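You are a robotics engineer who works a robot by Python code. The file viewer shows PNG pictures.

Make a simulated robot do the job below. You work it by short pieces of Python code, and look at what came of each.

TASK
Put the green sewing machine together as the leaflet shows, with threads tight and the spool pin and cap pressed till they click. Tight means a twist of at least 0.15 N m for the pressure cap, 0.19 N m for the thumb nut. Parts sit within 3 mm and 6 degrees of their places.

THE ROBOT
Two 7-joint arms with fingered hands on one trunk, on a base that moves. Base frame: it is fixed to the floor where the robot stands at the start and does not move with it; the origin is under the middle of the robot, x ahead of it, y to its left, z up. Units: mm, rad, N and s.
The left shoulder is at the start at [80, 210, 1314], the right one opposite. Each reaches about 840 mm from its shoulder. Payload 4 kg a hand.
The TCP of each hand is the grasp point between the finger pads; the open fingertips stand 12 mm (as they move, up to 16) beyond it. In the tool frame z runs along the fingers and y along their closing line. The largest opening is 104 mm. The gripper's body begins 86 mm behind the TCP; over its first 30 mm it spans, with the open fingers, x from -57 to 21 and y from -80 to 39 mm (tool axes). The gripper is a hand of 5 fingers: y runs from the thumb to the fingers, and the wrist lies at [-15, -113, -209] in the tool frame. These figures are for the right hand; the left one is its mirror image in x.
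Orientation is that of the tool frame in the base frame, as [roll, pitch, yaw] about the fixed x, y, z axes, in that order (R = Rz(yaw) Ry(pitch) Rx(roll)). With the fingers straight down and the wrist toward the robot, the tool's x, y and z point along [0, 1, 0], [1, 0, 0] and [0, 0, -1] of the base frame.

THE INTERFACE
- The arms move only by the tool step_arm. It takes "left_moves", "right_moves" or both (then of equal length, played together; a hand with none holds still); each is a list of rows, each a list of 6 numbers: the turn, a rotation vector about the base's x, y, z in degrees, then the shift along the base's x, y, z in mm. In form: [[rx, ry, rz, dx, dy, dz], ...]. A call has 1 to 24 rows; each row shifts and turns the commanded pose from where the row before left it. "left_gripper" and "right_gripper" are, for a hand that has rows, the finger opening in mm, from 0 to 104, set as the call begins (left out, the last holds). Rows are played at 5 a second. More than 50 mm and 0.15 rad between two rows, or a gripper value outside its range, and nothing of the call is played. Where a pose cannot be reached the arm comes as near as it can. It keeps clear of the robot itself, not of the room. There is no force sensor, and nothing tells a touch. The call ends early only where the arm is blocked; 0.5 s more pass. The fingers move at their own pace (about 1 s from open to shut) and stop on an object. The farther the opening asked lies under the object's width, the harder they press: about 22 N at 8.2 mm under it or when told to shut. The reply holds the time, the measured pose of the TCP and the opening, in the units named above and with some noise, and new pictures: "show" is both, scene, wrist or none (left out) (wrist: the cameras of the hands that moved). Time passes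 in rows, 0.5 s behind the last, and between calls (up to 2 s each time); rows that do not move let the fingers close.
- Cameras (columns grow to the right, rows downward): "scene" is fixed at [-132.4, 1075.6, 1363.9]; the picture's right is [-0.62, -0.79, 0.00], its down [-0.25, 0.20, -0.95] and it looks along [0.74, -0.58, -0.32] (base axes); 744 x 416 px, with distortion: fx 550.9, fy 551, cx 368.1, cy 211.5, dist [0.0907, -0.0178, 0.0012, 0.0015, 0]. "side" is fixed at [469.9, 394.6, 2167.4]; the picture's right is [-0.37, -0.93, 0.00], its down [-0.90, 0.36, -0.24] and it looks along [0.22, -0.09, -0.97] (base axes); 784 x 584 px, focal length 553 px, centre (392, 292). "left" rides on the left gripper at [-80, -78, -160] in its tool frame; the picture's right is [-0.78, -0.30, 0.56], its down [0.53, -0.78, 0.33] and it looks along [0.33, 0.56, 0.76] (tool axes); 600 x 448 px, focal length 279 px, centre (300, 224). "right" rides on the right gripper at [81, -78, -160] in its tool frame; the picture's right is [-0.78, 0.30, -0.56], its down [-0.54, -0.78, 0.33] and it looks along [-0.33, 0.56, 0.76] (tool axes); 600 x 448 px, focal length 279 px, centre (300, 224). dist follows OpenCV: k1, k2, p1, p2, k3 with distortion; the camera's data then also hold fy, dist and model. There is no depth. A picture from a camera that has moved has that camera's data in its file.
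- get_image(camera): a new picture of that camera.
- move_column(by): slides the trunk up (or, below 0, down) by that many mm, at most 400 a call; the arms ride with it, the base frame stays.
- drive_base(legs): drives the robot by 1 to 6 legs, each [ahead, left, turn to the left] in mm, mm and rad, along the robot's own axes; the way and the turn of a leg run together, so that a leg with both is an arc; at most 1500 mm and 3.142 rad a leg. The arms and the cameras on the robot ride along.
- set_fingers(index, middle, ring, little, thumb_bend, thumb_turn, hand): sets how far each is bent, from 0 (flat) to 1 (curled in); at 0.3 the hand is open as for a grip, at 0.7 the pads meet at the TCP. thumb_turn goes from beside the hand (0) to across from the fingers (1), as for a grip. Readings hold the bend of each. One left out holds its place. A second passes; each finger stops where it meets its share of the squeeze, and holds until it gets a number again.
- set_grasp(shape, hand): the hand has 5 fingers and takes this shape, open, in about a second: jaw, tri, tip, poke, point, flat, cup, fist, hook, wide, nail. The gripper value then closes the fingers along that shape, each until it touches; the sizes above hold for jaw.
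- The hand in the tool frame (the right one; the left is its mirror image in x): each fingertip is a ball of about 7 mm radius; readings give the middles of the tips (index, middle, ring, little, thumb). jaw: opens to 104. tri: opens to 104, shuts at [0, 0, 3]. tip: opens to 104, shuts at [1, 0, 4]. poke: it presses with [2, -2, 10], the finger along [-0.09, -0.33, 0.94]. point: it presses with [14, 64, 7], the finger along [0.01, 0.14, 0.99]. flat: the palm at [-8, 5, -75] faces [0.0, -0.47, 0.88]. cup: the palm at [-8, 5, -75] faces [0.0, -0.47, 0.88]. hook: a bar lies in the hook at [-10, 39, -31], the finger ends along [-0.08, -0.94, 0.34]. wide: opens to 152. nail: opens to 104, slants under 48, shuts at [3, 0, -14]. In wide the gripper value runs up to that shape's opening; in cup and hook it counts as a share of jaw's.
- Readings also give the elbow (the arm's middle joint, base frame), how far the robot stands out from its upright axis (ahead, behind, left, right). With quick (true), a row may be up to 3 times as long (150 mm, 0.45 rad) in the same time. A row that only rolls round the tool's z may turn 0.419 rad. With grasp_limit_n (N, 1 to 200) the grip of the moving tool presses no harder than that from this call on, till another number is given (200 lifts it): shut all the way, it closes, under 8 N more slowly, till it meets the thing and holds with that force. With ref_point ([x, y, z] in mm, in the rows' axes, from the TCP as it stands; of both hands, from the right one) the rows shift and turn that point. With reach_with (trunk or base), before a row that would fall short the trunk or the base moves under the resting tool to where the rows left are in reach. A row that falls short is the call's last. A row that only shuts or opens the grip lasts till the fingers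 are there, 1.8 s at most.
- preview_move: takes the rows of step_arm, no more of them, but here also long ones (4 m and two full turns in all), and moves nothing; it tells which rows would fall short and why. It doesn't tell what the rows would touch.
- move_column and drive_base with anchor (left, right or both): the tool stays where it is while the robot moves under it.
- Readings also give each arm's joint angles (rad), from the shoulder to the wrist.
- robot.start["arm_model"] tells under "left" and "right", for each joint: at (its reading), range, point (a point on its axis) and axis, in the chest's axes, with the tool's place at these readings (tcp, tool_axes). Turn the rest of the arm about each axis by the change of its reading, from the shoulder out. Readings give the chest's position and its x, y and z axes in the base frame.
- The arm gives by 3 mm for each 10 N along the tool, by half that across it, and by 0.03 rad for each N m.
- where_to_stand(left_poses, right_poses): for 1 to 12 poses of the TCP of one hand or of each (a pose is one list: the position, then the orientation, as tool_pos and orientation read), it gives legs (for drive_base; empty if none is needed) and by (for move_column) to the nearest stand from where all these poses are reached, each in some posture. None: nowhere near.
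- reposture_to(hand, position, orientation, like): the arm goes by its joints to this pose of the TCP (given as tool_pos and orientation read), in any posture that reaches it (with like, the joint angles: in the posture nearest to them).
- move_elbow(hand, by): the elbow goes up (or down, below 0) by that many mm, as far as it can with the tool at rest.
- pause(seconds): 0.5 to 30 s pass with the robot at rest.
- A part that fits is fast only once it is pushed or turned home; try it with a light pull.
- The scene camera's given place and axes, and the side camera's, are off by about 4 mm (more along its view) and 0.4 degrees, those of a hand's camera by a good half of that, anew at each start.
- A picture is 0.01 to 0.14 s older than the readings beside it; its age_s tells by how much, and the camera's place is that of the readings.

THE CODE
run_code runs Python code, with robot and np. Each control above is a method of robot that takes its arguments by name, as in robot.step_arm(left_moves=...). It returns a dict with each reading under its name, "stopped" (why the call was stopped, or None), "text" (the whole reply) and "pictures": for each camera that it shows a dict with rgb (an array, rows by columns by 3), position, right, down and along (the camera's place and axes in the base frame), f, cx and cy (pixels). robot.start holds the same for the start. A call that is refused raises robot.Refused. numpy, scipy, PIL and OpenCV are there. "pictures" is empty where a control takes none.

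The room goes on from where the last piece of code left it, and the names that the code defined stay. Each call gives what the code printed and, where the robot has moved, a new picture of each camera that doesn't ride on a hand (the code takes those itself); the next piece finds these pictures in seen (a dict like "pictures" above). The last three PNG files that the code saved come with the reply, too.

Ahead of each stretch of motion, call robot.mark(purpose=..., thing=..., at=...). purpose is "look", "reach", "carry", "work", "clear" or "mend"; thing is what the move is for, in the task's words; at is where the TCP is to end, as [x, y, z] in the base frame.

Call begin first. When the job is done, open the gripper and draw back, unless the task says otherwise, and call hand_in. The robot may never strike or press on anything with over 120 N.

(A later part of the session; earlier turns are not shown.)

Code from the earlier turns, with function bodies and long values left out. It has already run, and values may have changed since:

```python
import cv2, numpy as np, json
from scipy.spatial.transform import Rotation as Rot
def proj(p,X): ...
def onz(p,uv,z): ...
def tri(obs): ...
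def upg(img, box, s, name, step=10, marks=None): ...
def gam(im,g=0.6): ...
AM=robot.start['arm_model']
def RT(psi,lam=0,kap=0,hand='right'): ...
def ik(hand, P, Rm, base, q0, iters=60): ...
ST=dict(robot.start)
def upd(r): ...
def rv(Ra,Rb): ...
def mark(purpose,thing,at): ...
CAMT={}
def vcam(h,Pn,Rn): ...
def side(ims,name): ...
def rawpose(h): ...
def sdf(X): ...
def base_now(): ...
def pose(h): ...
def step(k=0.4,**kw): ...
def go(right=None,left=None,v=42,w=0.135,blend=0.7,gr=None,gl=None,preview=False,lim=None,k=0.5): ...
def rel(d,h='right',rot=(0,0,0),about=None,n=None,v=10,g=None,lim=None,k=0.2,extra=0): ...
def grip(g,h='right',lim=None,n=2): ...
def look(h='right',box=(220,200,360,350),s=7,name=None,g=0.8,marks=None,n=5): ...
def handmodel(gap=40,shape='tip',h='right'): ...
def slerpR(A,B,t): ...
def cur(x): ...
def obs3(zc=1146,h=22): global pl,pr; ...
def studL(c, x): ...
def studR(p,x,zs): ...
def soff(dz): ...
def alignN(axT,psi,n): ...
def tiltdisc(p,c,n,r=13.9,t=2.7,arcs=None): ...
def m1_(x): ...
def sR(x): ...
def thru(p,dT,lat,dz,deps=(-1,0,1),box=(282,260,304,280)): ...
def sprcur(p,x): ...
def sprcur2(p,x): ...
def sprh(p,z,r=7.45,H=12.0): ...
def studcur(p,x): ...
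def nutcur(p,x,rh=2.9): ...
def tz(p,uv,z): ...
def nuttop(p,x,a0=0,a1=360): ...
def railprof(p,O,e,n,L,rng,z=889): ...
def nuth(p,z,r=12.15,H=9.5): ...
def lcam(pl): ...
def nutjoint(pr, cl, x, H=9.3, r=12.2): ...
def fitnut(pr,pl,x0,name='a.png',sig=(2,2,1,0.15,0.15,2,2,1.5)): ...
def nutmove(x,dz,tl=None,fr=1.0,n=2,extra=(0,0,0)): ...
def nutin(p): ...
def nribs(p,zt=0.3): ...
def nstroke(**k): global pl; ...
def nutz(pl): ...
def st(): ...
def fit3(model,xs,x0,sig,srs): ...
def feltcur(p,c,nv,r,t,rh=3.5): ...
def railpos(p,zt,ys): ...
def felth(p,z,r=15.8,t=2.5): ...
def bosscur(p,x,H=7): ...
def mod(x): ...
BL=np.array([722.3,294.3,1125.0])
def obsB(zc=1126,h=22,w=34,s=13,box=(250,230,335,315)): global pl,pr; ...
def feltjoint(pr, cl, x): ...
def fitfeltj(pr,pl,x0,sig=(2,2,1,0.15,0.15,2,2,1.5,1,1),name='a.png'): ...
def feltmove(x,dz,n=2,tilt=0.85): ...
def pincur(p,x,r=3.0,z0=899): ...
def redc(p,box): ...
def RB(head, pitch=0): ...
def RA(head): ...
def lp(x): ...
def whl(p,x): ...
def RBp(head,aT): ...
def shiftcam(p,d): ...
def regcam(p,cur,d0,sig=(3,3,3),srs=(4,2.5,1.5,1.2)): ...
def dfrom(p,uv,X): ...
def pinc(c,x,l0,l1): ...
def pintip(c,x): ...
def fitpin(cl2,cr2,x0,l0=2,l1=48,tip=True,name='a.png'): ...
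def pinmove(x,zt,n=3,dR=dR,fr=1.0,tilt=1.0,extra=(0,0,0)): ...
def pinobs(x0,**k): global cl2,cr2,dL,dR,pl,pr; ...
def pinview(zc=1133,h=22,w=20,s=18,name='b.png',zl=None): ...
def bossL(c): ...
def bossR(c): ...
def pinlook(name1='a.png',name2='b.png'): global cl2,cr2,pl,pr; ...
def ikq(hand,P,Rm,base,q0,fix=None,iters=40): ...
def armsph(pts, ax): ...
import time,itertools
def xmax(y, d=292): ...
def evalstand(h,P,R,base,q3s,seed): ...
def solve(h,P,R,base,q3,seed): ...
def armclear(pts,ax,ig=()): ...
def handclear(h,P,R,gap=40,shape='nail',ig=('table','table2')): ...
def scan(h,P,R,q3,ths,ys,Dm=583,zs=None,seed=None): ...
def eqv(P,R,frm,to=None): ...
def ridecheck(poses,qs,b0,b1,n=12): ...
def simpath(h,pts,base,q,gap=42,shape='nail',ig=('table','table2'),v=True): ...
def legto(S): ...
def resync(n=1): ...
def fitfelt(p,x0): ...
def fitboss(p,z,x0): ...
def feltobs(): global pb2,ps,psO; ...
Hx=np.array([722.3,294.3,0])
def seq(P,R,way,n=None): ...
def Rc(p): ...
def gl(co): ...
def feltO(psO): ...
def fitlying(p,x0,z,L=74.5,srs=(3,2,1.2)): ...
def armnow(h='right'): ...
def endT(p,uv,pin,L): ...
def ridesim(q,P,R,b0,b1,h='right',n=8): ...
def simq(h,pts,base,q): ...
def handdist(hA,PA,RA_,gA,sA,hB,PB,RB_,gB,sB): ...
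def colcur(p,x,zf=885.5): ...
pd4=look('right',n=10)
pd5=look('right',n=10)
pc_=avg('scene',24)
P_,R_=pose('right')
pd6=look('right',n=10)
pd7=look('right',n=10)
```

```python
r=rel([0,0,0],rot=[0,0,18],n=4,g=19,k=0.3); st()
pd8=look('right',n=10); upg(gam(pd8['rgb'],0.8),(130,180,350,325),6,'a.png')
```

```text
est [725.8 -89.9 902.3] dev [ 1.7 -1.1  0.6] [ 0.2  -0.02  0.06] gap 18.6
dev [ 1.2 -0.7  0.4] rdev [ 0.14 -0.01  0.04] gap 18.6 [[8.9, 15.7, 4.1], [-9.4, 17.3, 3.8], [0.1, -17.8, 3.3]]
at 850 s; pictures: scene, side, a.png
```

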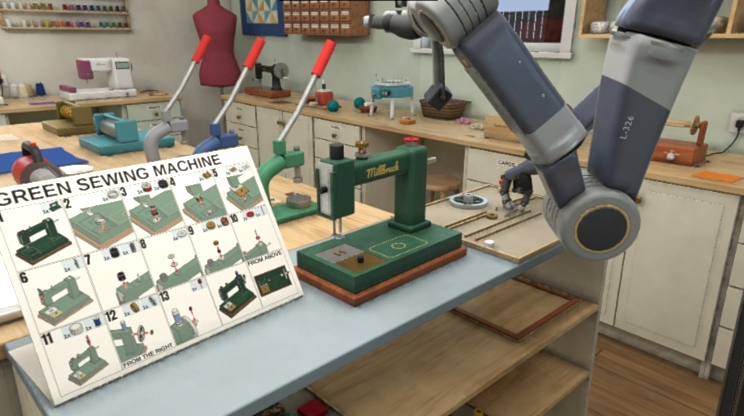

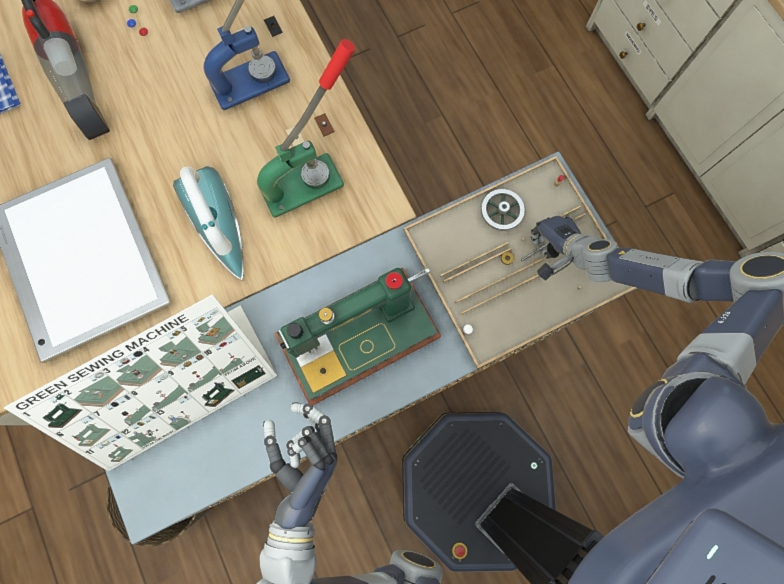

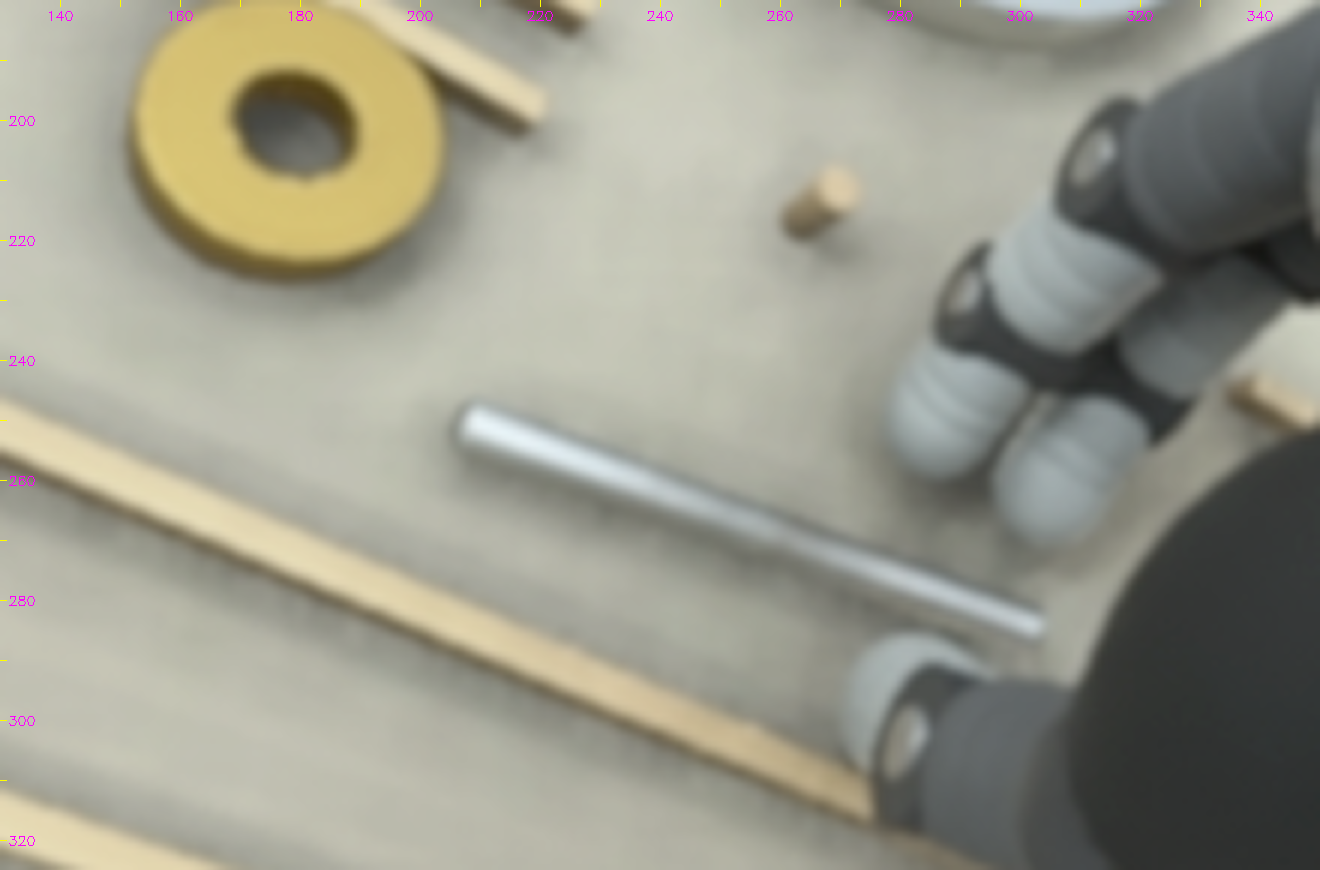

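```python
A4=onz(pd8,(206.3,249.8),888.5); B4=onz(pd8,(304,285),888.5); u4=(A4-B4)/np.linalg.norm(A4-B4); psi4=np.degrees(np.arctan2(-u4[0],u4[1])); print(A4,B4,np.linalg.norm(A4-B4),psi4)
R4n=RT(psi4); G4=A4-u4*43; G4[2]=885.5; P4=G4-R4n@np.array([4.7,-1.5,-4.8]); print(P4)
bC=base_now(); GP=np.array([4.7,-1.5,-6.8])
for zt in (1430,1340):
  bb=(*bC[:3],zt)
  q=simpath('right',seq(*pose('right'),[(P4+[0,0,45],R4n)]),bC,ST['right_joint angles'],v=False); q=ridesim(q,P4+[0,0,45],R4n,bC,bb)
  for q3 in (None,-1.5):
    q1=q if q3 is None else ikq('right',P4+[0,0,45],R4n,bb,q,q3,120)[0]
    for hr in (15,30,45):
        RR=RB(hr); PI_=Hx+[0,0,1125+43]-RR@GP
        w_=[(P4,R4n),(P4+[0,0,60],R4n),(np.array([690,110,1130.]),slerpR(R4n,RR,0.6)),(PI_+[-8,-20,45],RR),(PI_-[0,0,12],RR)]
        pp=seq(P4+[0,0,45],R4n,w_); print(zt,q3,hr,len(pp),end=' '); simpath('right',pp,bb,q1,gap=3,ig=('table','holder','peg','collar'))
```

```text
[714.722 -31.063 888.5  ] [ 729.709 -106.154  888.5  ] 76.57179245959227 11.287327614235602
[725.529 -77.547 880.7  ]
1430 None 15 22 arm (85.2, 'j7', 'spool', 1) hand (19.0, 'thumb', 'boss', 21) ikerr 0.0002 margin 0.05 q [ 1.17  1.02 -2.21  1.76 -1.42 -0.6   0.79] elb [ 512. -143. 1284.]
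1430 None 30 23 arm (85.3, 'j7', 'spool', 1) hand (19.0, 'thumb', 'boss', 22) ikerr 0.0002 margin 0.01 q [ 1.15  1.19 -2.24  1.65 -1.99 -0.57  1.49] elb [ 532. -152. 1330.]
1430 None 45 24 arm (84.0, 'j7', 'shaft', 23) hand (19.0, 'thumb', 'boss', 23) ikerr 0.0002 margin 0.0 q [ 1.05  1.31 -2.28  1.48 -2.39 -0.79  1.99] elb [ 559. -138. 1367.]
1430 -1.5 15 22 arm (85.2, 'j7', 'spool', 1) hand (19.0, 'thumb', 'boss', 21) ikerr 0.0004 margin 0.0 q [-0.   -0.12  0.05  1.76  1.46 -0.54 -3.  ] elb [ 279.   24. 1135.]
1430 -1.5 30 23 arm (85.3, 'j7', 'spool', 1) hand (19.0, 'thumb', 'boss', 22) ikerr 0.0142 margin 0.0 q [ 1.74  0.09 -1.58  1.67  1.57 -0.9  -3.  ] elb [ 318.   15. 1131.]
1430 -1.5 45 24 arm (85.5, 'j7', 'spool', 1) hand (19.0, 'thumb', 'boss', 23) ikerr 0.0305 margin 0.0 q [ 0.57  0.18 -0.26  1.5   1.57 -1.31 -3.  ] elb [ 364.   36. 1132.]
1340 None 15 22 arm (85.2, 'j7', 'spool', 1) hand (19.0, 'thumb', 'boss', 21) ikerr 0.0002 margin 0.08 q [ 0.99  1.47 -2.23  1.99 -0.98 -0.83  0.77] elb [ 574. -128. 1323.]
1340 None 30 23 arm (85.3, 'j7', 'spool', 1) hand (19.0, 'thumb', 'boss', 22) ikerr 0.0002 margin 0.0 q [ 1.23  1.31 -2.05  1.87 -1.86 -0.36  1.46] elb [ 520. -176. 1273.]
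1340 None 45 24 arm (84.0, 'j7', 'shaft', 23) hand (19.0, 'thumb', 'boss', 23) ikerr 0.0001 margin 0.0 q [ 1.1   1.54 -2.19  1.69 -2.29 -0.7   2.06] elb [ 554. -154. 1344.]
1340 -1.5 15 22 arm (85.2, 'j7', 'spool', 1) hand (19.0, 'thumb', 'boss', 21) ikerr 0.0002 margin 0.01 q [ 1.49 -0.13 -1.35  1.99  0.99 -0.76 -2.56] elb [ 293.   74. 1043.]
1340 -1.5 30 23 arm (85.3, 'j7', 'spool', 1) hand (19.0, 'thumb', 'boss', 22) ikerr 0.0002 margin 0.01 q [ 1.36  0.27 -1.28  1.87  1.46 -0.81 -2.62] elb [ 358.  -24. 1049.]
1340 -1.5 45 24 arm (84.0, 'j7', 'shaft', 23) hand (19.0, 'thumb', 'boss', 23) ikerr 0.0002 margin 0.0 q [ 1.19  0.45 -1.1   1.69  1.8  -1.03 -2.78] elb [ 407.  -52. 1067.]
at 850 s; pictures: none, as the robot has not moved
```

```python
S0_=(175,165,0.0,1314.)
qa=simpath('right',seq(*pose('right'),[(P4+[0,0,45],R4n)]),bC,ST['right_joint angles'],v=False); qa=ridesim(qa,P4+[0,0,45],R4n,bC,(*S0_[:3],bC[3])); qa=ridesim(qa,P4+[0,0,45],R4n,(*S0_[:3],bC[3]),S0_); print(qa.round(2),ik('right',P4+[0,0,45],R4n,S0_,qa)[2].round())
for q3 in (None,-1.5,-1.0):
    q1=qa
    if q3 is not None:
        for f in np.linspace(qa[2],q3,8): q1=ikq('right',P4+[0,0,45],R4n,S0_,q1,f,120)[0]
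    print(q1.round(2),ik('right',P4+[0,0,45],R4n,S0_,q1)[2].round())
    for hr in (0,15,30):
        RR=RB(hr); PI_=Hx+[0,0,1125+43]-RR@GP
        w_=[(P4,R4n),(P4+[0,0,60],R4n),(np.array([700,110,1130.]),slerpR(R4n,RR,0.6)),(PI_+[-5,-20,45],RR),(PI_-[0,0,12],RR)]
        pp=seq(P4+[0,0,45],R4n,w_); print('  ',q3,hr,len(pp),end=' '); simpath('right',pp,S0_,q1,gap=3,ig=('table','holder','peg','collar'))
```

```text
[ 0.67  1.71 -2.49  1.51  0.61 -0.27  1.6 ] [ 479. -239. 1371.]
[ 0.67  1.71 -2.49  1.51  0.61 -0.27  1.6 ] [ 479. -239. 1371.]
   None 0 21 arm (85.1, 'j7', 'spool', 1) hand (19.0, 'thumb', 'boss', 20) ikerr 0.0002 margin 0.09 q [-0.18  1.84 -2.45  1.66 -0.21 -1.17  0.98] elb [ 538.   -7. 1409.]
   None 15 22 arm (85.2, 'j7', 'spool', 1) hand (19.0, 'thumb', 'boss', 21) ikerr 0.0002 margin 0.09 q [ 0.08  1.76 -2.33  1.66 -0.69 -0.89  1.09] elb [ 545.  -81. 1385.]
   None 30 23 arm (85.3, 'j7', 'spool', 1) hand (19.0, 'thumb', 'boss', 22) ikerr 0.0002 margin 0.09 q [ 0.33  1.54 -2.06  1.55 -1.46 -0.49  1.46] elb [ 533. -160. 1317.]
[ 1.06  0.86 -1.5   1.51  0.69 -0.96  0.28] [ 350. -251. 1117.]
   -1.5 0 21 arm (85.1, 'j7', 'spool', 1) hand (19.0, 'thumb', 'boss', 20) ikerr 0.0001 margin 0.5 q [ 0.19  1.16 -1.73  1.66 -0.51 -0.88  0.14] elb [ 524. -117. 1199.]
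   -1.5 15 22 arm (85.2, 'j7', 'spool', 1) hand (19.0, 'thumb', 'boss', 21) ikerr 0.0001 margin 0.49 q [ 0.38  1.02 -1.6   1.66 -0.49 -0.37 -0.07] elb [ 486. -158. 1157.]
   -1.5 30 23 arm (85.3, 'j7', 'spool', 1) hand (19.0, 'thumb', 'boss', 22) ikerr 0.0001 margin 0.52 q [ 0.46  1.08 -1.59  1.55 -0.14  0.07 -0.35] elb [ 484. -180. 1173.]
[ 0.89  0.53 -1.    1.51  0.48 -1.15 -0.05] [ 333. -166. 1050.]
   -1.0 0 21 arm (85.1, 'j7', 'spool', 1) hand (19.0, 'thumb', 'boss', 20) ikerr 0.0001 margin 0.5 q [ 0.19  0.82 -1.4   1.66 -0.53 -0.71 -0.28] elb [ 465. -105. 1108.]
   -1.0 15 22 arm (85.2, 'j7', 'spool', 1) hand (19.0, 'thumb', 'boss', 21) ikerr 0.0001 margin 0.49 q [ 0.36  0.8  -1.38  1.66 -0.08 -0.31 -0.72] elb [ 448. -137. 1102.]
   -1.0 30 23 arm (85.3, 'j7', 'spool', 1) hand (19.0, 'thumb', 'boss', 22) ikerr 0.0002 margin 0.52 q [ 0.45  1.15 -1.66  1.55  0.77  0.09 -1.19] elb [ 493. -183. 1193.]
at 850 s; pictures: none, as the robot has not moved
```

```python
def occl(cam,X,sph):
    d=X-cam; L=np.linalg.norm(d); d=d/L; w=sph[:,:3]-cam; t=np.clip(w@d,0,L); return (np.linalg.norm(w-t[:,None]*d,axis=1)-sph[:,3]).min()
def wsph(h,P,R,gap,shape,skip=('camera',)):
    v=np.vstack([x for k,x in handmodel(gap,shape,h).items() if k not in skip]); return np.c_[P+v[:,:3]@R.T,v[:,3]]
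def mach_occl(cam,X,ig=()):
    S_=np.array([cam+(X-cam)*t for t in np.linspace(0.02,0.86,40)]); return min(d.min() for k,d in sdf(S_).items() if k not in ig)
def obs_search(targets,others,base,q0,P0,R0,heads,dists,zs,yaws,pitches,rolls,gap=30,shape='tri',h='left',minh=30,top=12,ig=('boss',)):
    res=[]; osp=np.vstack([wsph(*o,skip=()) for o in others]); osp_nf=np.vstack([wsph(*o,skip=('index','thumb')) for o in others]); hm=handmodel(gap,shape,h); hs=np.vstack(list(hm.values())); hs2=np.vstack([v for k,v in hm.items() if k!='camera'])
    T0=targets[0]
    for yaw,pit,rol in itertools.product(yaws,pitches,rolls):
        R=Rot.from_euler('z',yaw,degrees=True).as_matrix()@Rot.from_euler('y',pit,degrees=True).as_matrix()@Rot.from_euler('x',rol,degrees=True).as_matrix()@RA(0)
        for hd,ds,z in itertools.product(heads,dists,zs):
            C=np.array([T0[0]-ds*np.cos(np.radians(hd)),T0[1]-ds*np.sin(np.radians(hd)),z]); P=C-R@CAMT[h][0]; c=vcam(h,P,R)
            if min((np.array(targets)-C)@c['along'])<30: continue
            U=proj(c,np.array(targets))
            if U[:,0].min()<35 or U[:,0].max()>565 or U[:,1].min()<35 or U[:,1].max()>413: continue
            own=np.c_[P+hs2[:,:3]@R.T,hs2[:,3]]
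            if min(occl(C,X,own) for X in targets)<8: continue
            al=np.c_[P+hs[:,:3]@R.T,hs[:,3]]
            dh=(np.linalg.norm(al[:,None,:3]-osp[None,:,:3],axis=2)-al[:,3,None]-osp[None,:,3]).min()
            if dh<minh: continue
            dm=min((d-al[:,3]).min() for d in sdf(al[:,:3]).values())
            if dm<25: continue
            if min(occl(C,X,osp_nf) for X in targets)<5 or mach_occl(C,T0,ig)<1: continue
            q,e,el=ik(h,P,R,base,q0,80); rg=np.array(AM[h]['range']); mg=np.minimum(q-rg[:,0],rg[:,1]-q).min()
            if e>2e-3 or mg<0.25: continue
            _,_,pt,ax=ikq(h,P,R,base,q,None,1); ac=armclear(pt,ax)[0]
            if ac<30: continue
            res.append((round(np.linalg.norm(P-P0)/300+np.linalg.norm(rv(R0,R))+ds/100,2),hd,ds,z,yaw,pit,rol,P.round().tolist(),round(dh),round(dm),round(ac),U[0].round().tolist(),q.round(2).tolist(),P,R))
    res.sort(key=lambda t:t[0])
    for r_ in res[:top]: print(r_[:-2])
    return res
RI=RB(5); PI_=Hx+[0,0,1125+43]-RI@GP
Pl0,Rl0=eqv(*rawpose('left'),bC,S0_); print(Pl0)
oth=[('right',PI_+[0,0,z],RI,3,'nail') for z in (-12,15,45)]+[('right',Hx+[0,0,z]-RT(psi)@[2,2,5],RT(psi),40,'tri') for z,psi in ((1170,30),(1240,30))]
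t=time.time()
res=obs_search([BL+[0,0,0],BL+[0,0,30],BL+[0,0,70]],oth,S0_,ST['left_joint angles'],Pl0,Rl0,(-75,-65,-55,-45),(170,200,240),(1150,1180,1210),(-20,0,20,40),(-20,0,20,40),(0,-30,-60,-90,-120,30))
print(len(res),time.time()-t)
```

```text
[ 641.808  315.007 1246.4  ]
0 0.6346583366394043
at 850 s; pictures: none, as the robot has not moved
```

```python
oth=[('right',PI_+[0,0,z],RI,3,'nail') for z in (-12,15,45)]
t=time.time()
res=obs_search([BL+[0,0,0],BL+[0,0,22]],oth,S0_,ST['left_joint angles'],Pl0,Rl0,(-110,-100,-85,-75,-65,-55),(180,210,250,290),(1130,1150,1170,1195,1220),(-60,-40,-20,0,20,40),(-40,-20,0,20,40),(60,30,0,-30,-60,-90,-120,-150),top=25)
print(len(res),time.time()-t)
```

```text
(np.float64(2.93), -65, 180, 1150, 0, 20, 0, [824.0, 379.0, 1171.0], 35, 27, 44, [289.0, 44.0], [0.17, 0.65, 0.19, 1.56, 0.91, -1.36, -2.17])
(np.float64(3.04), -100, 180, 1170, -40, 20, 0, [839.0, 297.0, 1191.0], 39, 29, 41, [332.0, 59.0], [0.22, 1.07, 0.08, 0.86, 1.27, -1.75, -2.6])
(np.float64(3.14), -75, 250, 1170, -20, 0, 0, [781.0, 407.0, 1250.0], 51, 27, 73, [372.0, 43.0], [0.34, 0.76, 0.28, 1.43, 1.4, -1.65, -2.55])
(np.float64(3.17), -65, 210, 1150, -20, 0, -30, [774.0, 404.0, 1259.0], 52, 30, 46, [534.0, 48.0], [0.27, 0.63, 0.36, 1.45, 1.62, -1.45, -2.25])
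(np.float64(3.21), -85, 180, 1220, -20, 40, 0, [844.0, 340.0, 1179.0], 51, 53, 70, [358.0, 64.0], [0.22, 1.07, 0.06, 1.04, 0.97, -1.71, -2.13])
(np.float64(3.22), -65, 210, 1150, 0, 20, 0, [811.0, 406.0, 1171.0], 47, 31, 44, [283.0, 46.0], [0.23, 0.65, 0.21, 1.57, 0.95, -1.43, -2.2])
(np.float64(3.23), -100, 180, 1195, -20, 20, 30, [868.0, 315.0, 1169.0], 57, 45, 62, [199.0, 42.0], [0.18, 0.99, -0.02, 1.11, 0.9, -1.59, -2.7])
(np.float64(3.24), -85, 180, 1195, -20, 40, 0, [844.0, 340.0, 1154.0], 51, 28, 57, [321.0, 66.0], [0.22, 1.02, 0.06, 1.04, 0.96, -1.69, -2.17])
(np.float64(3.25), -55, 250, 1150, 0, 0, 0, [739.0, 421.0, 1230.0], 37, 67, 91, [350.0, 62.0], [0.26, 0.44, 0.32, 1.87, 1.23, -1.38, -2.42])
(np.float64(3.26), -100, 180, 1170, -20, 20, 30, [868.0, 315.0, 1144.0], 55, 29, 46, [163.0, 67.0], [0.18, 0.95, -0.01, 1.11, 0.89, -1.56, -2.74])
(np.float64(3.26), -55, 250, 1130, 0, 0, 0, [739.0, 421.0, 1210.0], 37, 47, 78, [329.0, 80.0], [0.26, 0.39, 0.33, 1.85, 1.25, -1.35, -2.48])
(np.float64(3.33), -100, 180, 1195, -40, 40, 0, [837.0, 300.0, 1154.0], 41, 45, 59, [322.0, 95.0], [0.27, 1.2, -0.22, 0.7, 1.28, -1.76, -2.41])
(np.float64(3.34), -85, 180, 1220, -40, 40, -30, [836.0, 329.0, 1201.0], 59, 51, 54, [463.0, 113.0], [0.24, 1.12, 0.14, 0.86, 1.19, -1.73, -1.96])
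(np.float64(3.34), -65, 210, 1150, -20, 20, -30, [800.0, 395.0, 1198.0], 48, 32, 33, [426.0, 83.0], [0.27, 0.69, 0.29, 1.39, 1.33, -1.5, -2.04])
(np.float64(3.37), -85, 180, 1195, -40, 40, -30, [836.0, 329.0, 1176.0], 53, 27, 40, [423.0, 105.0], [0.24, 1.07, 0.14, 0.85, 1.19, -1.72, -2.01])
(np.float64(3.44), -85, 180, 1220, 0, 40, 30, [849.0, 366.0, 1141.0], 59, 55, 73, [231.0, 58.0], [0.22, 1.03, -0.09, 1.13, 0.7, -1.69, -2.24])
(np.float64(3.45), -85, 210, 1220, -40, 20, -30, [830.0, 362.0, 1268.0], 74, 48, 58, [562.0, 71.0], [0.3, 1.09, 0.22, 0.91, 1.43, -1.72, -2.1])
(np.float64(3.46), -110, 180, 1170, -40, 40, 0, [867.0, 291.0, 1129.0], 70, 52, 54, [278.0, 37.0], [0.19, 1.29, -0.09, 0.41, 1.13, -1.69, -2.59])
(np.float64(3.46), -75, 250, 1195, -20, 20, 0, [798.0, 401.0, 1216.0], 52, 43, 85, [349.0, 84.0], [0.34, 0.88, 0.19, 1.33, 1.18, -1.75, -2.32])
(np.float64(3.46), -100, 180, 1220, -20, 40, 30, [850.0, 321.0, 1141.0], 51, 50, 72, [238.0, 86.0], [0.26, 1.16, -0.28, 0.9, 0.99, -1.72, -2.49])
(np.float64(3.47), -55, 250, 1130, -20, 0, -30, [720.0, 418.0, 1239.0], 55, 53, 65, [492.0, 130.0], [0.32, 0.49, 0.39, 1.59, 1.69, -1.54, -2.22])
(np.float64(3.47), -55, 250, 1150, -20, 0, -30, [720.0, 418.0, 1259.0], 58, 72, 78, [528.0, 122.0], [0.33, 0.53, 0.39, 1.62, 1.68, -1.53, -2.16])
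(np.float64(3.48), -75, 250, 1170, -20, 20, 0, [798.0, 401.0, 1191.0], 52, 28, 62, [321.0, 96.0], [0.34, 0.83, 0.19, 1.32, 1.18, -1.73, -2.38])
(np.float64(3.48), -85, 180, 1195, 0, 40, 30, [849.0, 366.0, 1116.0], 59, 30, 61, [193.0, 65.0], [0.21, 0.98, -0.08, 1.13, 0.69, -1.66, -2.27])
(np.float64(3.5), -110, 180, 1150, -40, 40, 0, [867.0, 291.0, 1109.0], 70, 47, 41, [242.0, 38.0], [0.19, 1.27, -0.09, 0.39, 1.12, -1.67, -2.63])
92 18.696364879608154
at 850 s; pictures: none, as the robot has not moved
```

```python
def lobs(hd,ds,z,yaw,pit,rol,T0=BL):
    R=Rot.from_euler('z',yaw,degrees=True).as_matrix()@Rot.from_euler('y',pit,degrees=True).as_matrix()@Rot.from_euler('x',rol,degrees=True).as_matrix()@RA(0)
    C=np.array([T0[0]-ds*np.cos(np.radians(hd)),T0[1]-ds*np.sin(np.radians(hd)),z]); return C-R@CAMT['left'][0],R
res=obs_search([BL+[0,0,0],BL+[0,0,22]],oth,S0_,ST['left_joint angles'],Pl0,Rl0,(-62,),(215,225),(1152,1160),(-5,-10),(12,16),(0,),top=16)
mark('mend','spool pin',P4+[0,0,45])
P_,R_=pose('right')
r=go(right=[(P_+[0,0,18],R_,12),(P4+[0,0,48],R4n,20)])
r=upd(robot.set_grasp(shape='nail',hand='right'))
L=legto(S0_); print(L); r=upd(robot.drive_base(legs=[L],anchor='right')); print(ST['robot x, y, heading'],ST['right_tool_pos'],np.round(ST['right_joint angles'],2),ST['right_elbow'],ST['left_tool_pos']); resync()
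```

```text
(np.float64(3.09), -62, 225, 1152, -5, 12, 0, [782.0, 400.0, 1197.0], 32, 43, 58, [320.0, 77.0], [0.25, 0.59, 0.25, 1.66, 1.1, -1.47, -2.31])
(np.float64(3.09), -62, 225, 1160, -5, 12, 0, [782.0, 400.0, 1205.0], 32, 51, 66, [330.0, 71.0], [0.25, 0.61, 0.24, 1.67, 1.1, -1.48, -2.29])
(np.float64(3.16), -62, 225, 1160, -5, 16, 0, [785.0, 400.0, 1193.0], 33, 44, 61, [320.0, 80.0], [0.25, 0.63, 0.23, 1.64, 1.06, -1.51, -2.25])
(np.float64(3.17), -62, 225, 1152, -5, 16, 0, [785.0, 400.0, 1185.0], 34, 36, 54, [310.0, 86.0], [0.25, 0.61, 0.23, 1.64, 1.06, -1.5, -2.27])
right n 5 at [725.2 -77.1 928.7] err [-0.3  0.4 -0. ] [ 0.09 -0.09  0.01] gap 18.6 q [ 1.52  1.31 -2.45  1.37  0.1  -0.18  1.52] elb [ 455. -219. 1372.]
[-2.79194606157544, -39.601211356885386, -0.426]
[175.5, 166.5, 0.002] [725.0, -78.5, 929.0] [ 0.72  1.31 -2.4   1.23  0.38 -0.28  1.52] [469.3, -243.3, 1367.0] [640.7, 314.6, 1365.0]
at 856 s; pictures: scene, side
```

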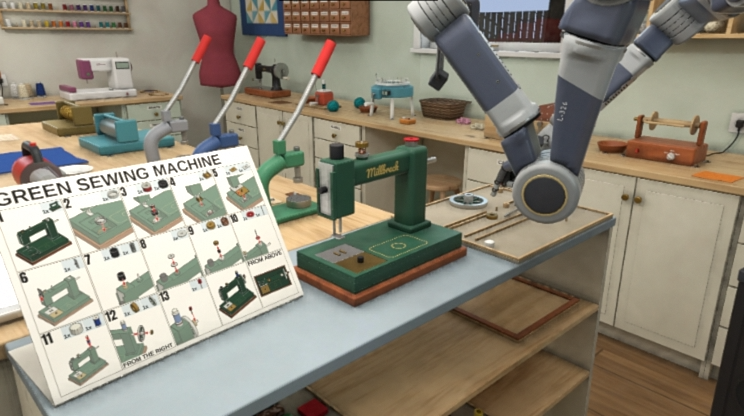

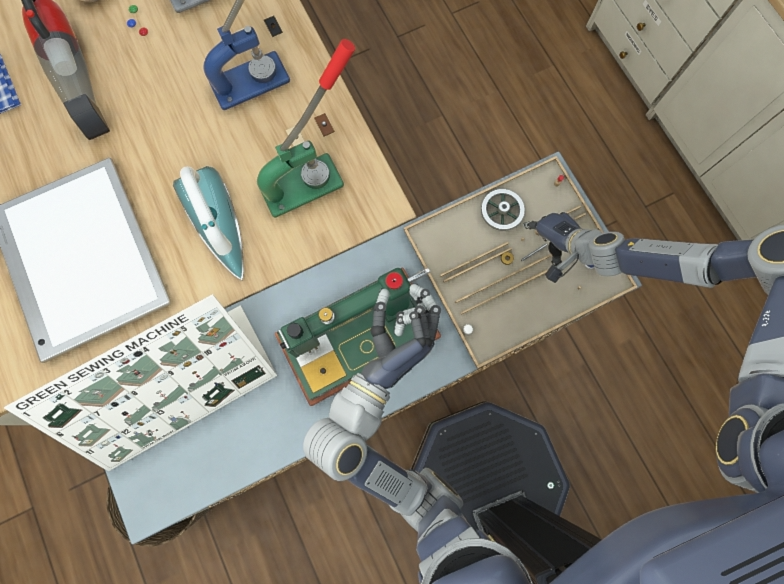

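```python
bb=base_now(); q1=np.array(ST['right_joint angles'])
for f in np.linspace(q1[2],-1.3,10): q1,e,pt,ax=ikq('right',*pose('right'),bb,q1,f,120)
print(q1.round(2),pt[3].round(),ridesim(q1,*pose('right'),bb,S0_).round(2))
dz=float(pt[3][2]-ST['right_elbow'][2]); print(dz)
r=upd(robot.move_elbow(hand='right',by=dz)); print(np.round(ST['right_joint angles'],2),ST['right_elbow'],ST['right_tool_pos'])
if not r['stopped']:
    r=upd(robot.move_column(by=float(1314-ST['chest position'][2]),anchor='right')); print(np.round(ST['right_joint angles'],2),ST['right_elbow'],ST['right_tool_pos'],ST['chest position'],ST['left_tool_pos'])
resync()
pe1=look('right',n=10); upg(gam(pe1['rgb'],0.9),(180,200,350,335),7,'a.png',marks=proj(pe1,np.array([A4,B4])))
```

```text
[ 0.98  0.54 -1.3   1.22  0.54 -0.76 -0.01] [ 325. -179. 1171.] [ 1.    0.66 -1.24  1.52  0.57 -1.09  0.1 ]
-196.2817567827974
[ 1.    0.58 -1.37  1.23  0.56 -0.75  0.04] [323.7, -191.9, 1175.7] [723.7, -77.7, 929.7]
[ 1.02  0.7  -1.29  1.53  0.6  -1.08  0.13] [337.4, -215.0, 1080.4] [724.5, -76.1, 929.6] [178.4, 166.7, 1314.2] [641.5, 315.7, 1248.4]
at 863 s; pictures: scene, side, a.png
```

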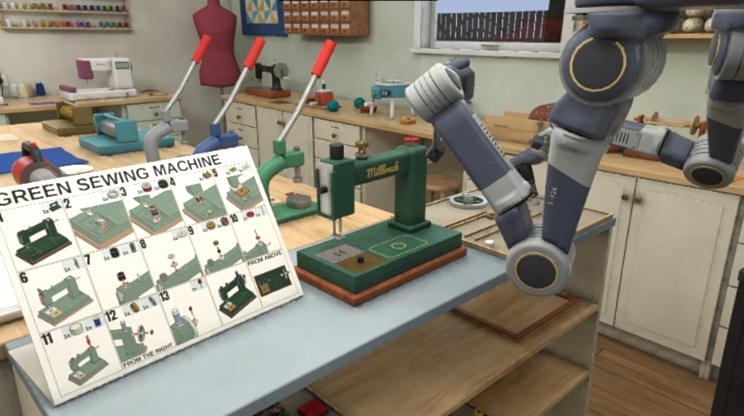

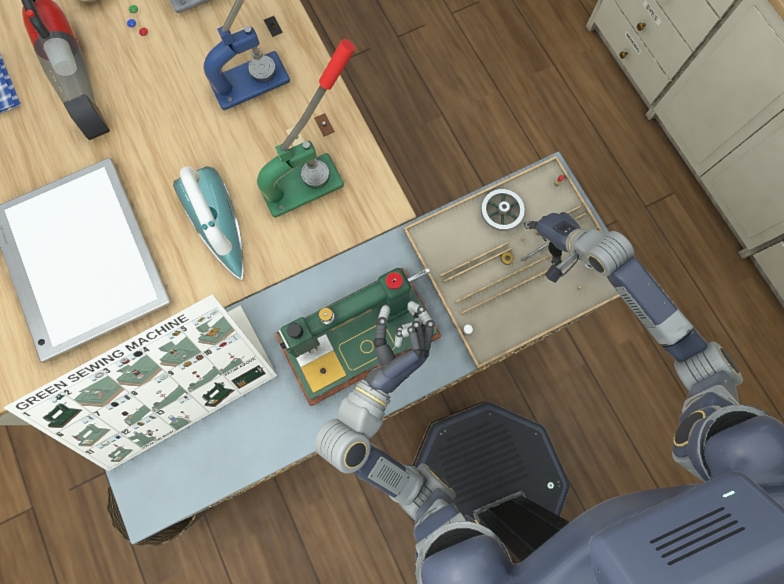

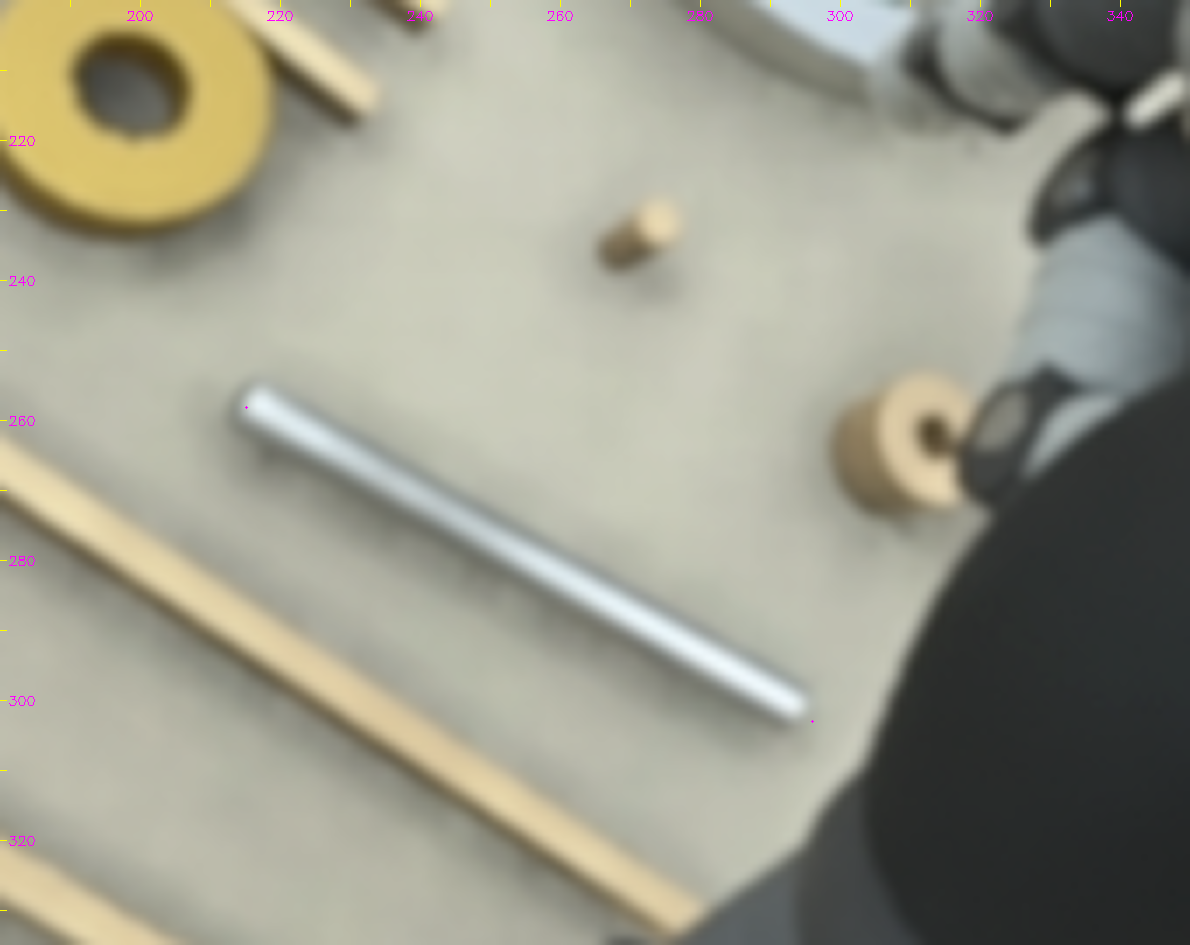

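```python
A4=onz(pe1,(214.7,256.8),888); B4=onz(pe1,(295,301.3),888); u4=(A4-B4)/np.linalg.norm(A4-B4); psi4=np.degrees(np.arctan2(-u4[0],u4[1])); print(A4,B4,np.linalg.norm(A4-B4),psi4)
R4n=RT(psi4); G4=(A4+B4)/2-u4*5; G4[2]=885; P4=G4-R4n@np.array([4.7,-1.5,-4.8]); print(P4)
for uv in [(200,276.5),(240,302),(270,323)]: print(((onz(pe1,uv,889)-G4)@R4n).round(1))
PLo,RLo=lobs(-62,228,1158,-5,13,0); print(PLo)
Pl,Rl=pose('left')
wl=[(Pl*0.5+PLo*0.5+[0,10,20],slerpR(Rl,RLo,0.5)),(PLo,RLo)]; wr=[(P4+[0,0,30],R4n,5),(P4+[0,0,8],R4n,8)]
pts=go(right=wr,left=wl,preview=True); simpath('left',pts['left'],base_now(),ST['left_joint angles'],gap=30,shape='tri')
```

```text
[715.472 -30.254 888.   ] [ 730.5   -104.828  888.   ] 76.07283829939445 11.393323625467538
[726.372 -76.754 880.2  ]
[ 45.6 -18.1  -4. ]
[ 11.2 -21.3  -4. ]
[-17.6 -25.1  -4. ]
[ 781.782  402.444 1200.445]
8 every row is in reach
left 
arm (62.8, 'j7', 'pcap', 7) hand (47.5, 'thumb', 'nut', 7) ikerr 0.0 margin 0.41 q [ 0.27  0.61  0.22  1.66  1.1  -1.48 -2.28] elb [ 407.  414. 1057.]
at 865 s; pictures: scene, side
```

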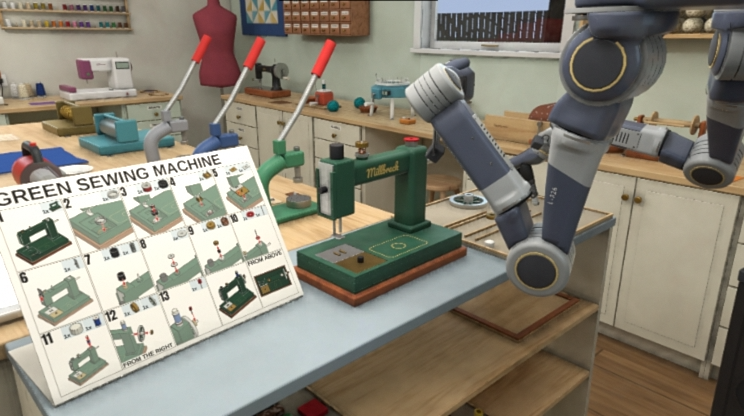

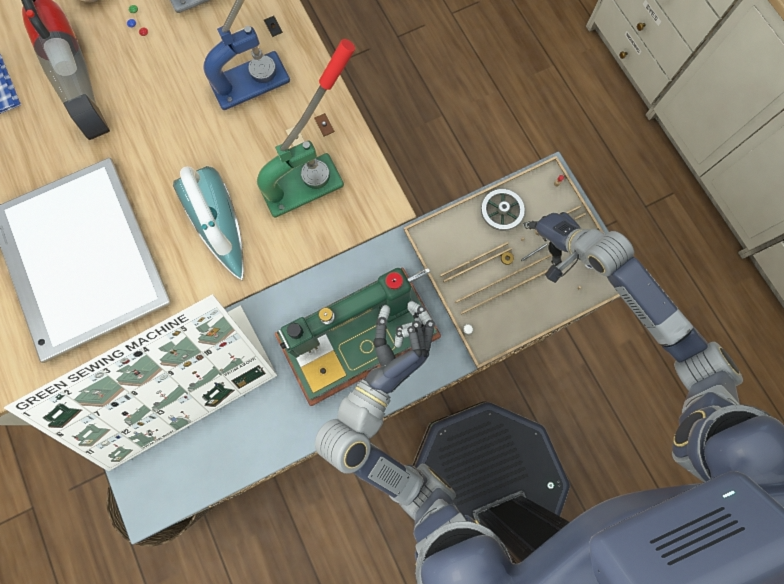

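```python
mark('mend','spool pin',P4)
r=go(right=wr,left=wl,gr=12,lim=20); st()
pe2=look('right',n=10); upg(gam(pe2['rgb'],0.9),(215,215,345,330),7,'a.png',marks=proj(pe2,np.array([A4,B4])))
pl=look('left',n=12); upg(gam(pl['rgb'],0.9),(0,0,600,448),2,'b.png',step=50,marks=proj(pl,np.array([BL,BL+[0,0,63]])))
```

```text
right n 8 at [725.5 -76.8 887.8] err [-0.9 -0.  -0.4] [0.06 0.07 0.08] gap 12.0 q [ 1.03  0.63 -1.31  1.44  0.57 -0.97  0.07] elb [ 328. -203. 1070.]
left n 8 at [ 782.   403.2 1198.8] err [ 0.2  0.7 -1.7] [0.13 0.08 0.16] gap 29.6 q [ 0.28  0.6   0.22  1.68  1.1  -1.48 -2.28] elb [ 408.  415. 1056.]
dev [-0.4 -0.  -0.2] rdev [0.03 0.04 0.04] gap 12.0 [[3.3, 12.5, -13.3], [-8.6, -4.7, -47.2], [1.9, -14.8, -14.9]]
at 868 s; pictures: scene, side, a.png, b.png
```

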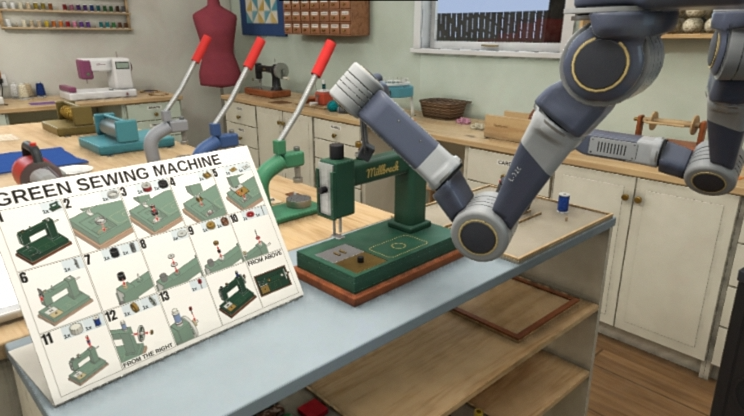

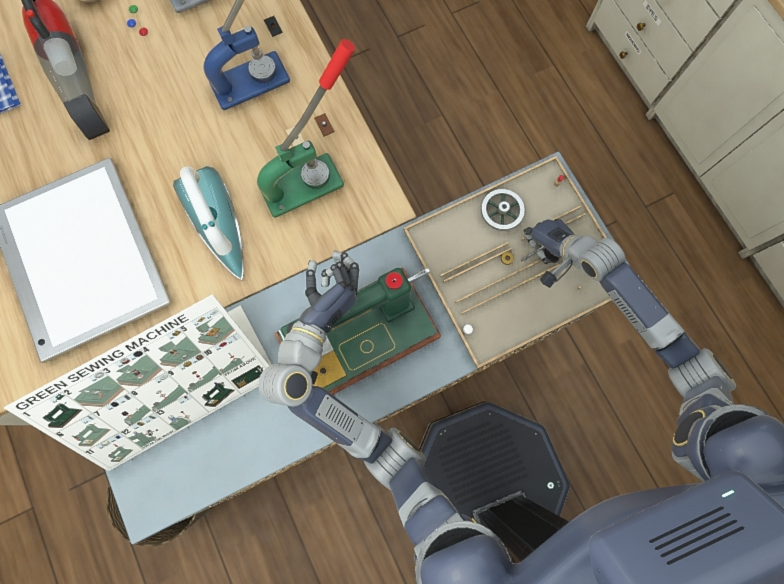

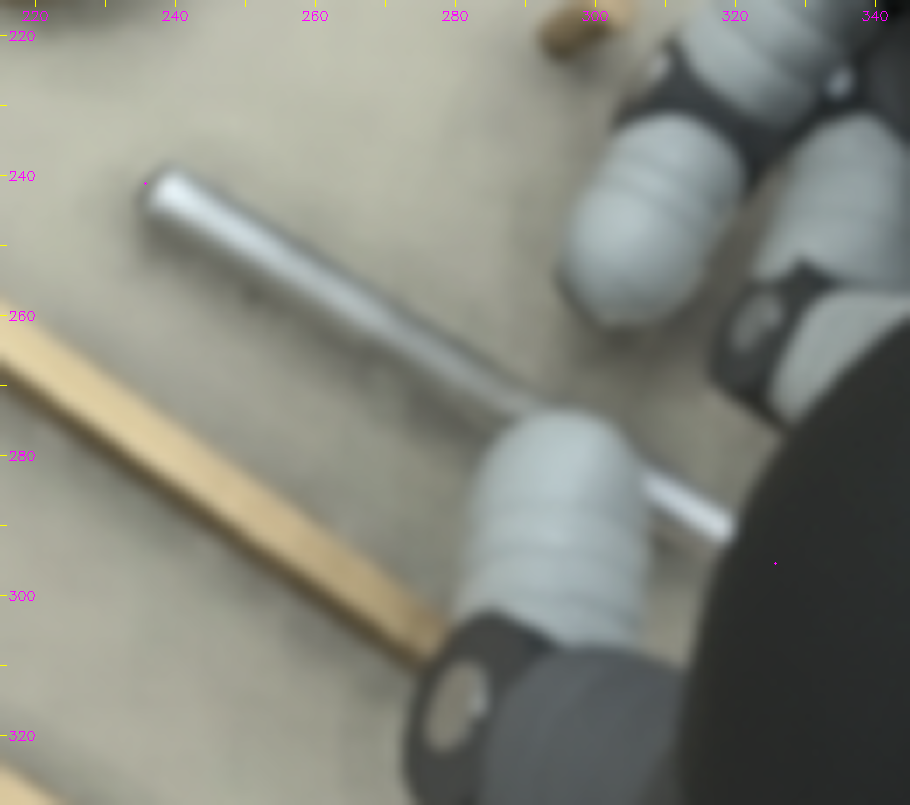

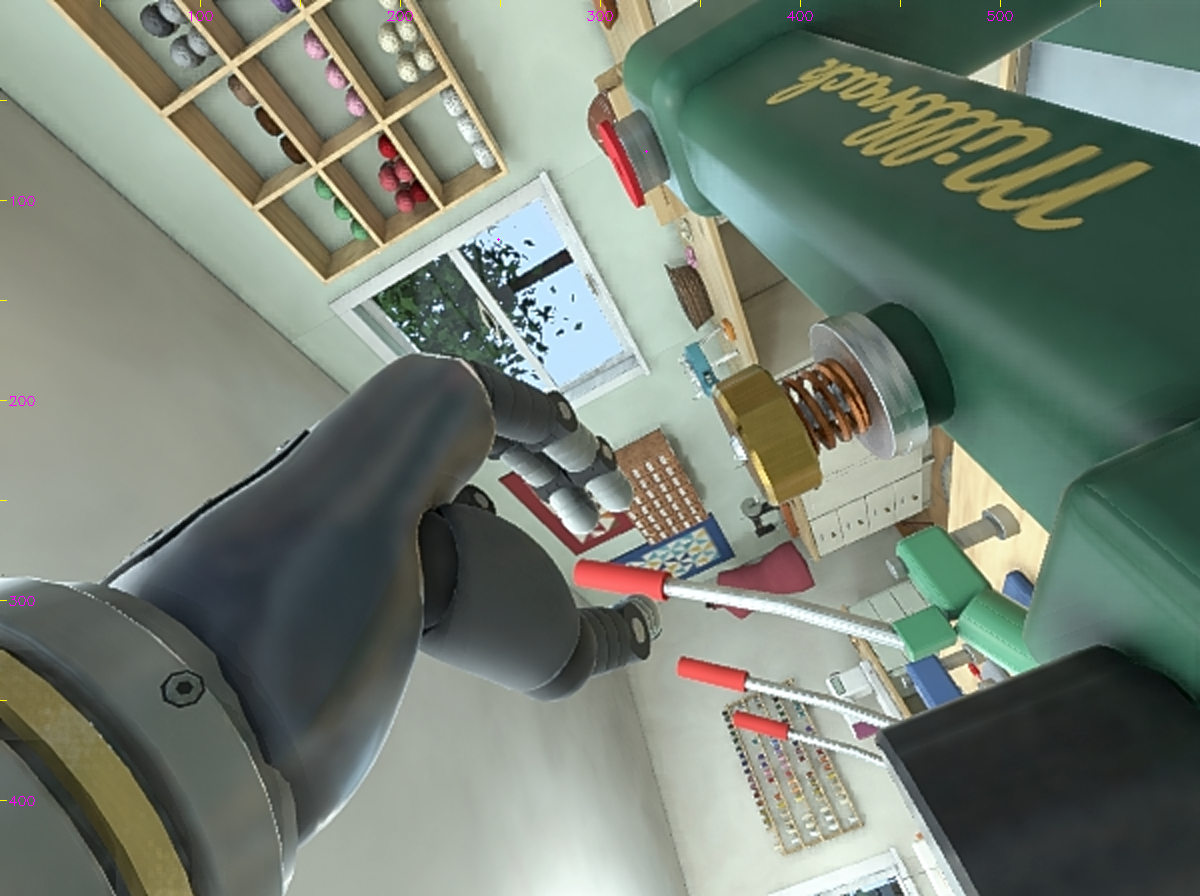

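```python
r=rel([0,0,-5.5],n=2,k=0); st()
pe3=look('right',n=8)
side([upg(gam(p['rgb'],0.9),(225,225,335,320),7,None) for p in (pe2,pe3)],'a.png')
```

```text
est [725.9 -76.8 882.5] dev [-0.3  0.3  0.7] [-0.    0.06 -0.  ] gap 12.0
dev [-0.3  0.3  0.7] rdev [-0.    0.06 -0.  ] gap 12.0 [[3.3, 12.5, -13.3], [-8.6, -4.7, -47.2], [2.5, -13.9, -16.3]]
at 869 s; pictures: scene, side, a.png
```

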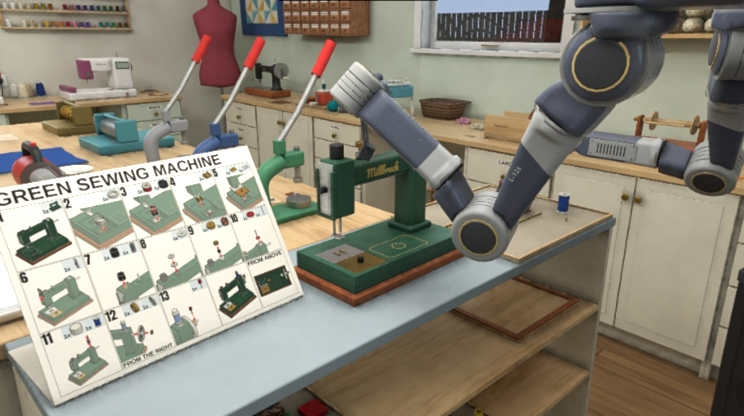

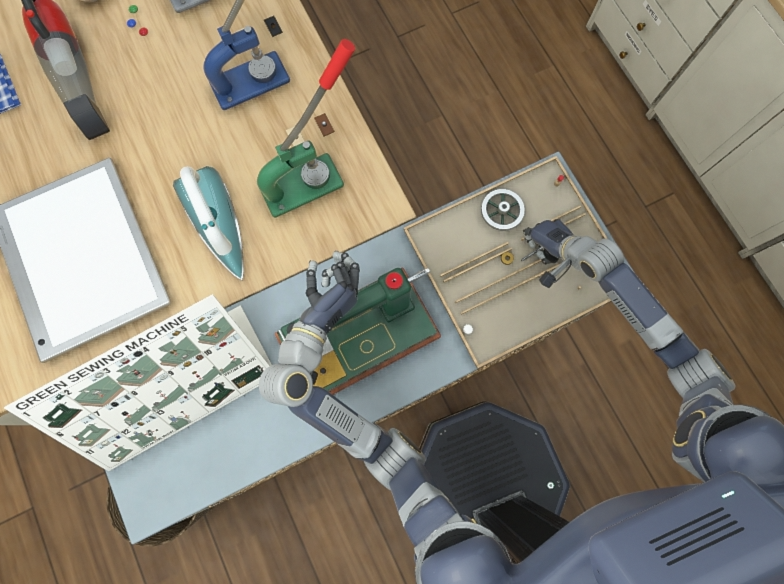

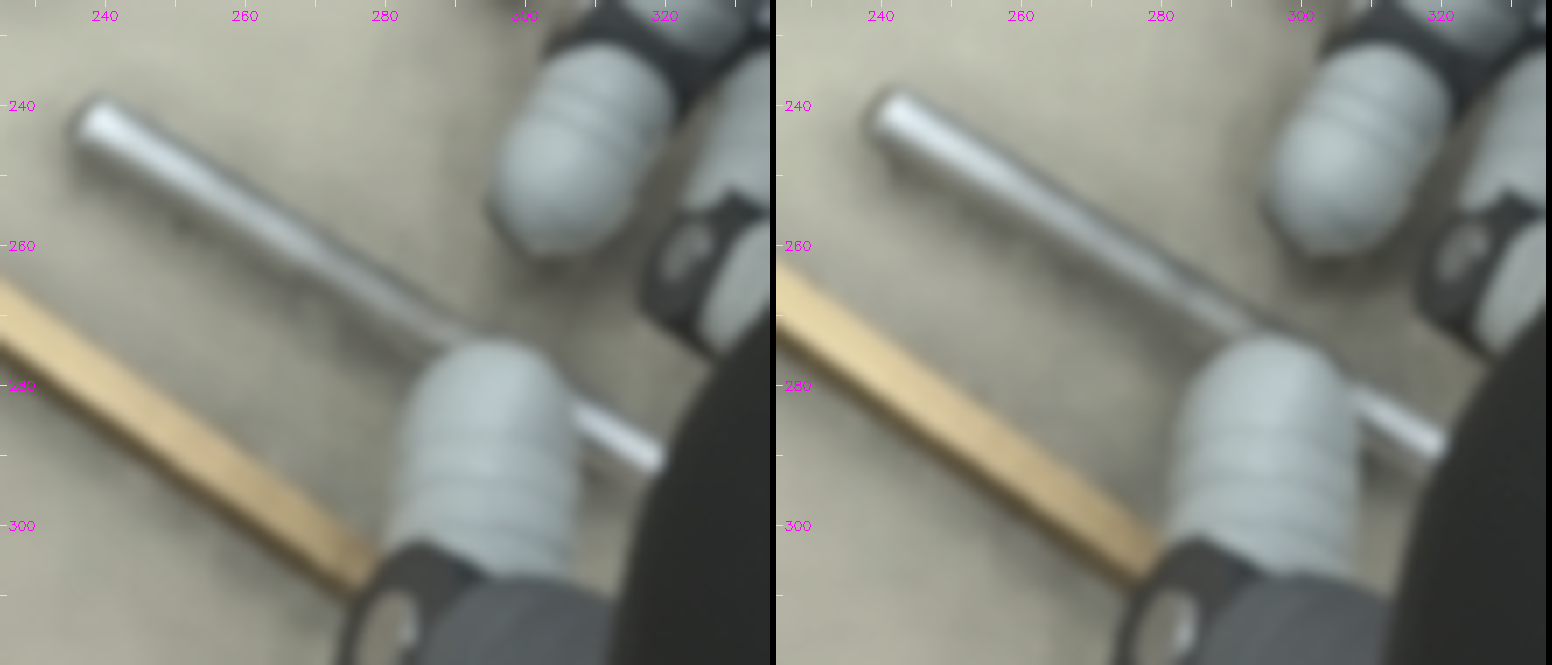

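```python
r=rel([0.8,0.15,-1.5],n=1,k=0); st()
pe4=look('right',n=8)
r=grip(0,lim=6,n=3); st()
pe5=look('right',n=8)
side([upg(gam(p['rgb'],0.9),(225,225,335,320),7,None) for p in (pe4,pe5)],'a.png')
```

```text
est [726.7 -76.6 881. ] dev [-0.6 -0.8  3.1] [-0.01  0.12  0.01] gap 12.1
dev [-0.6 -0.8  3.1] rdev [-0.01  0.12  0.01] gap 12.1 [[3.3, 12.5, -13.3], [-8.6, -4.7, -47.2], [2.5, -13.9, -16.3]]
gap 0.0 tips [4.1, 6.1, -12.9] [2.0, -11.0, -16.3] dev [0.2 0.4 1.1]
dev [0.2 0.4 1.1] rdev [0.   0.18 0.01] gap 0.0 [[4.1, 6.1, -12.9], [-9.3, -3.7, -53.4], [2.0, -11.0, -16.3]]
at 870 s; pictures: scene, side, a.png
```

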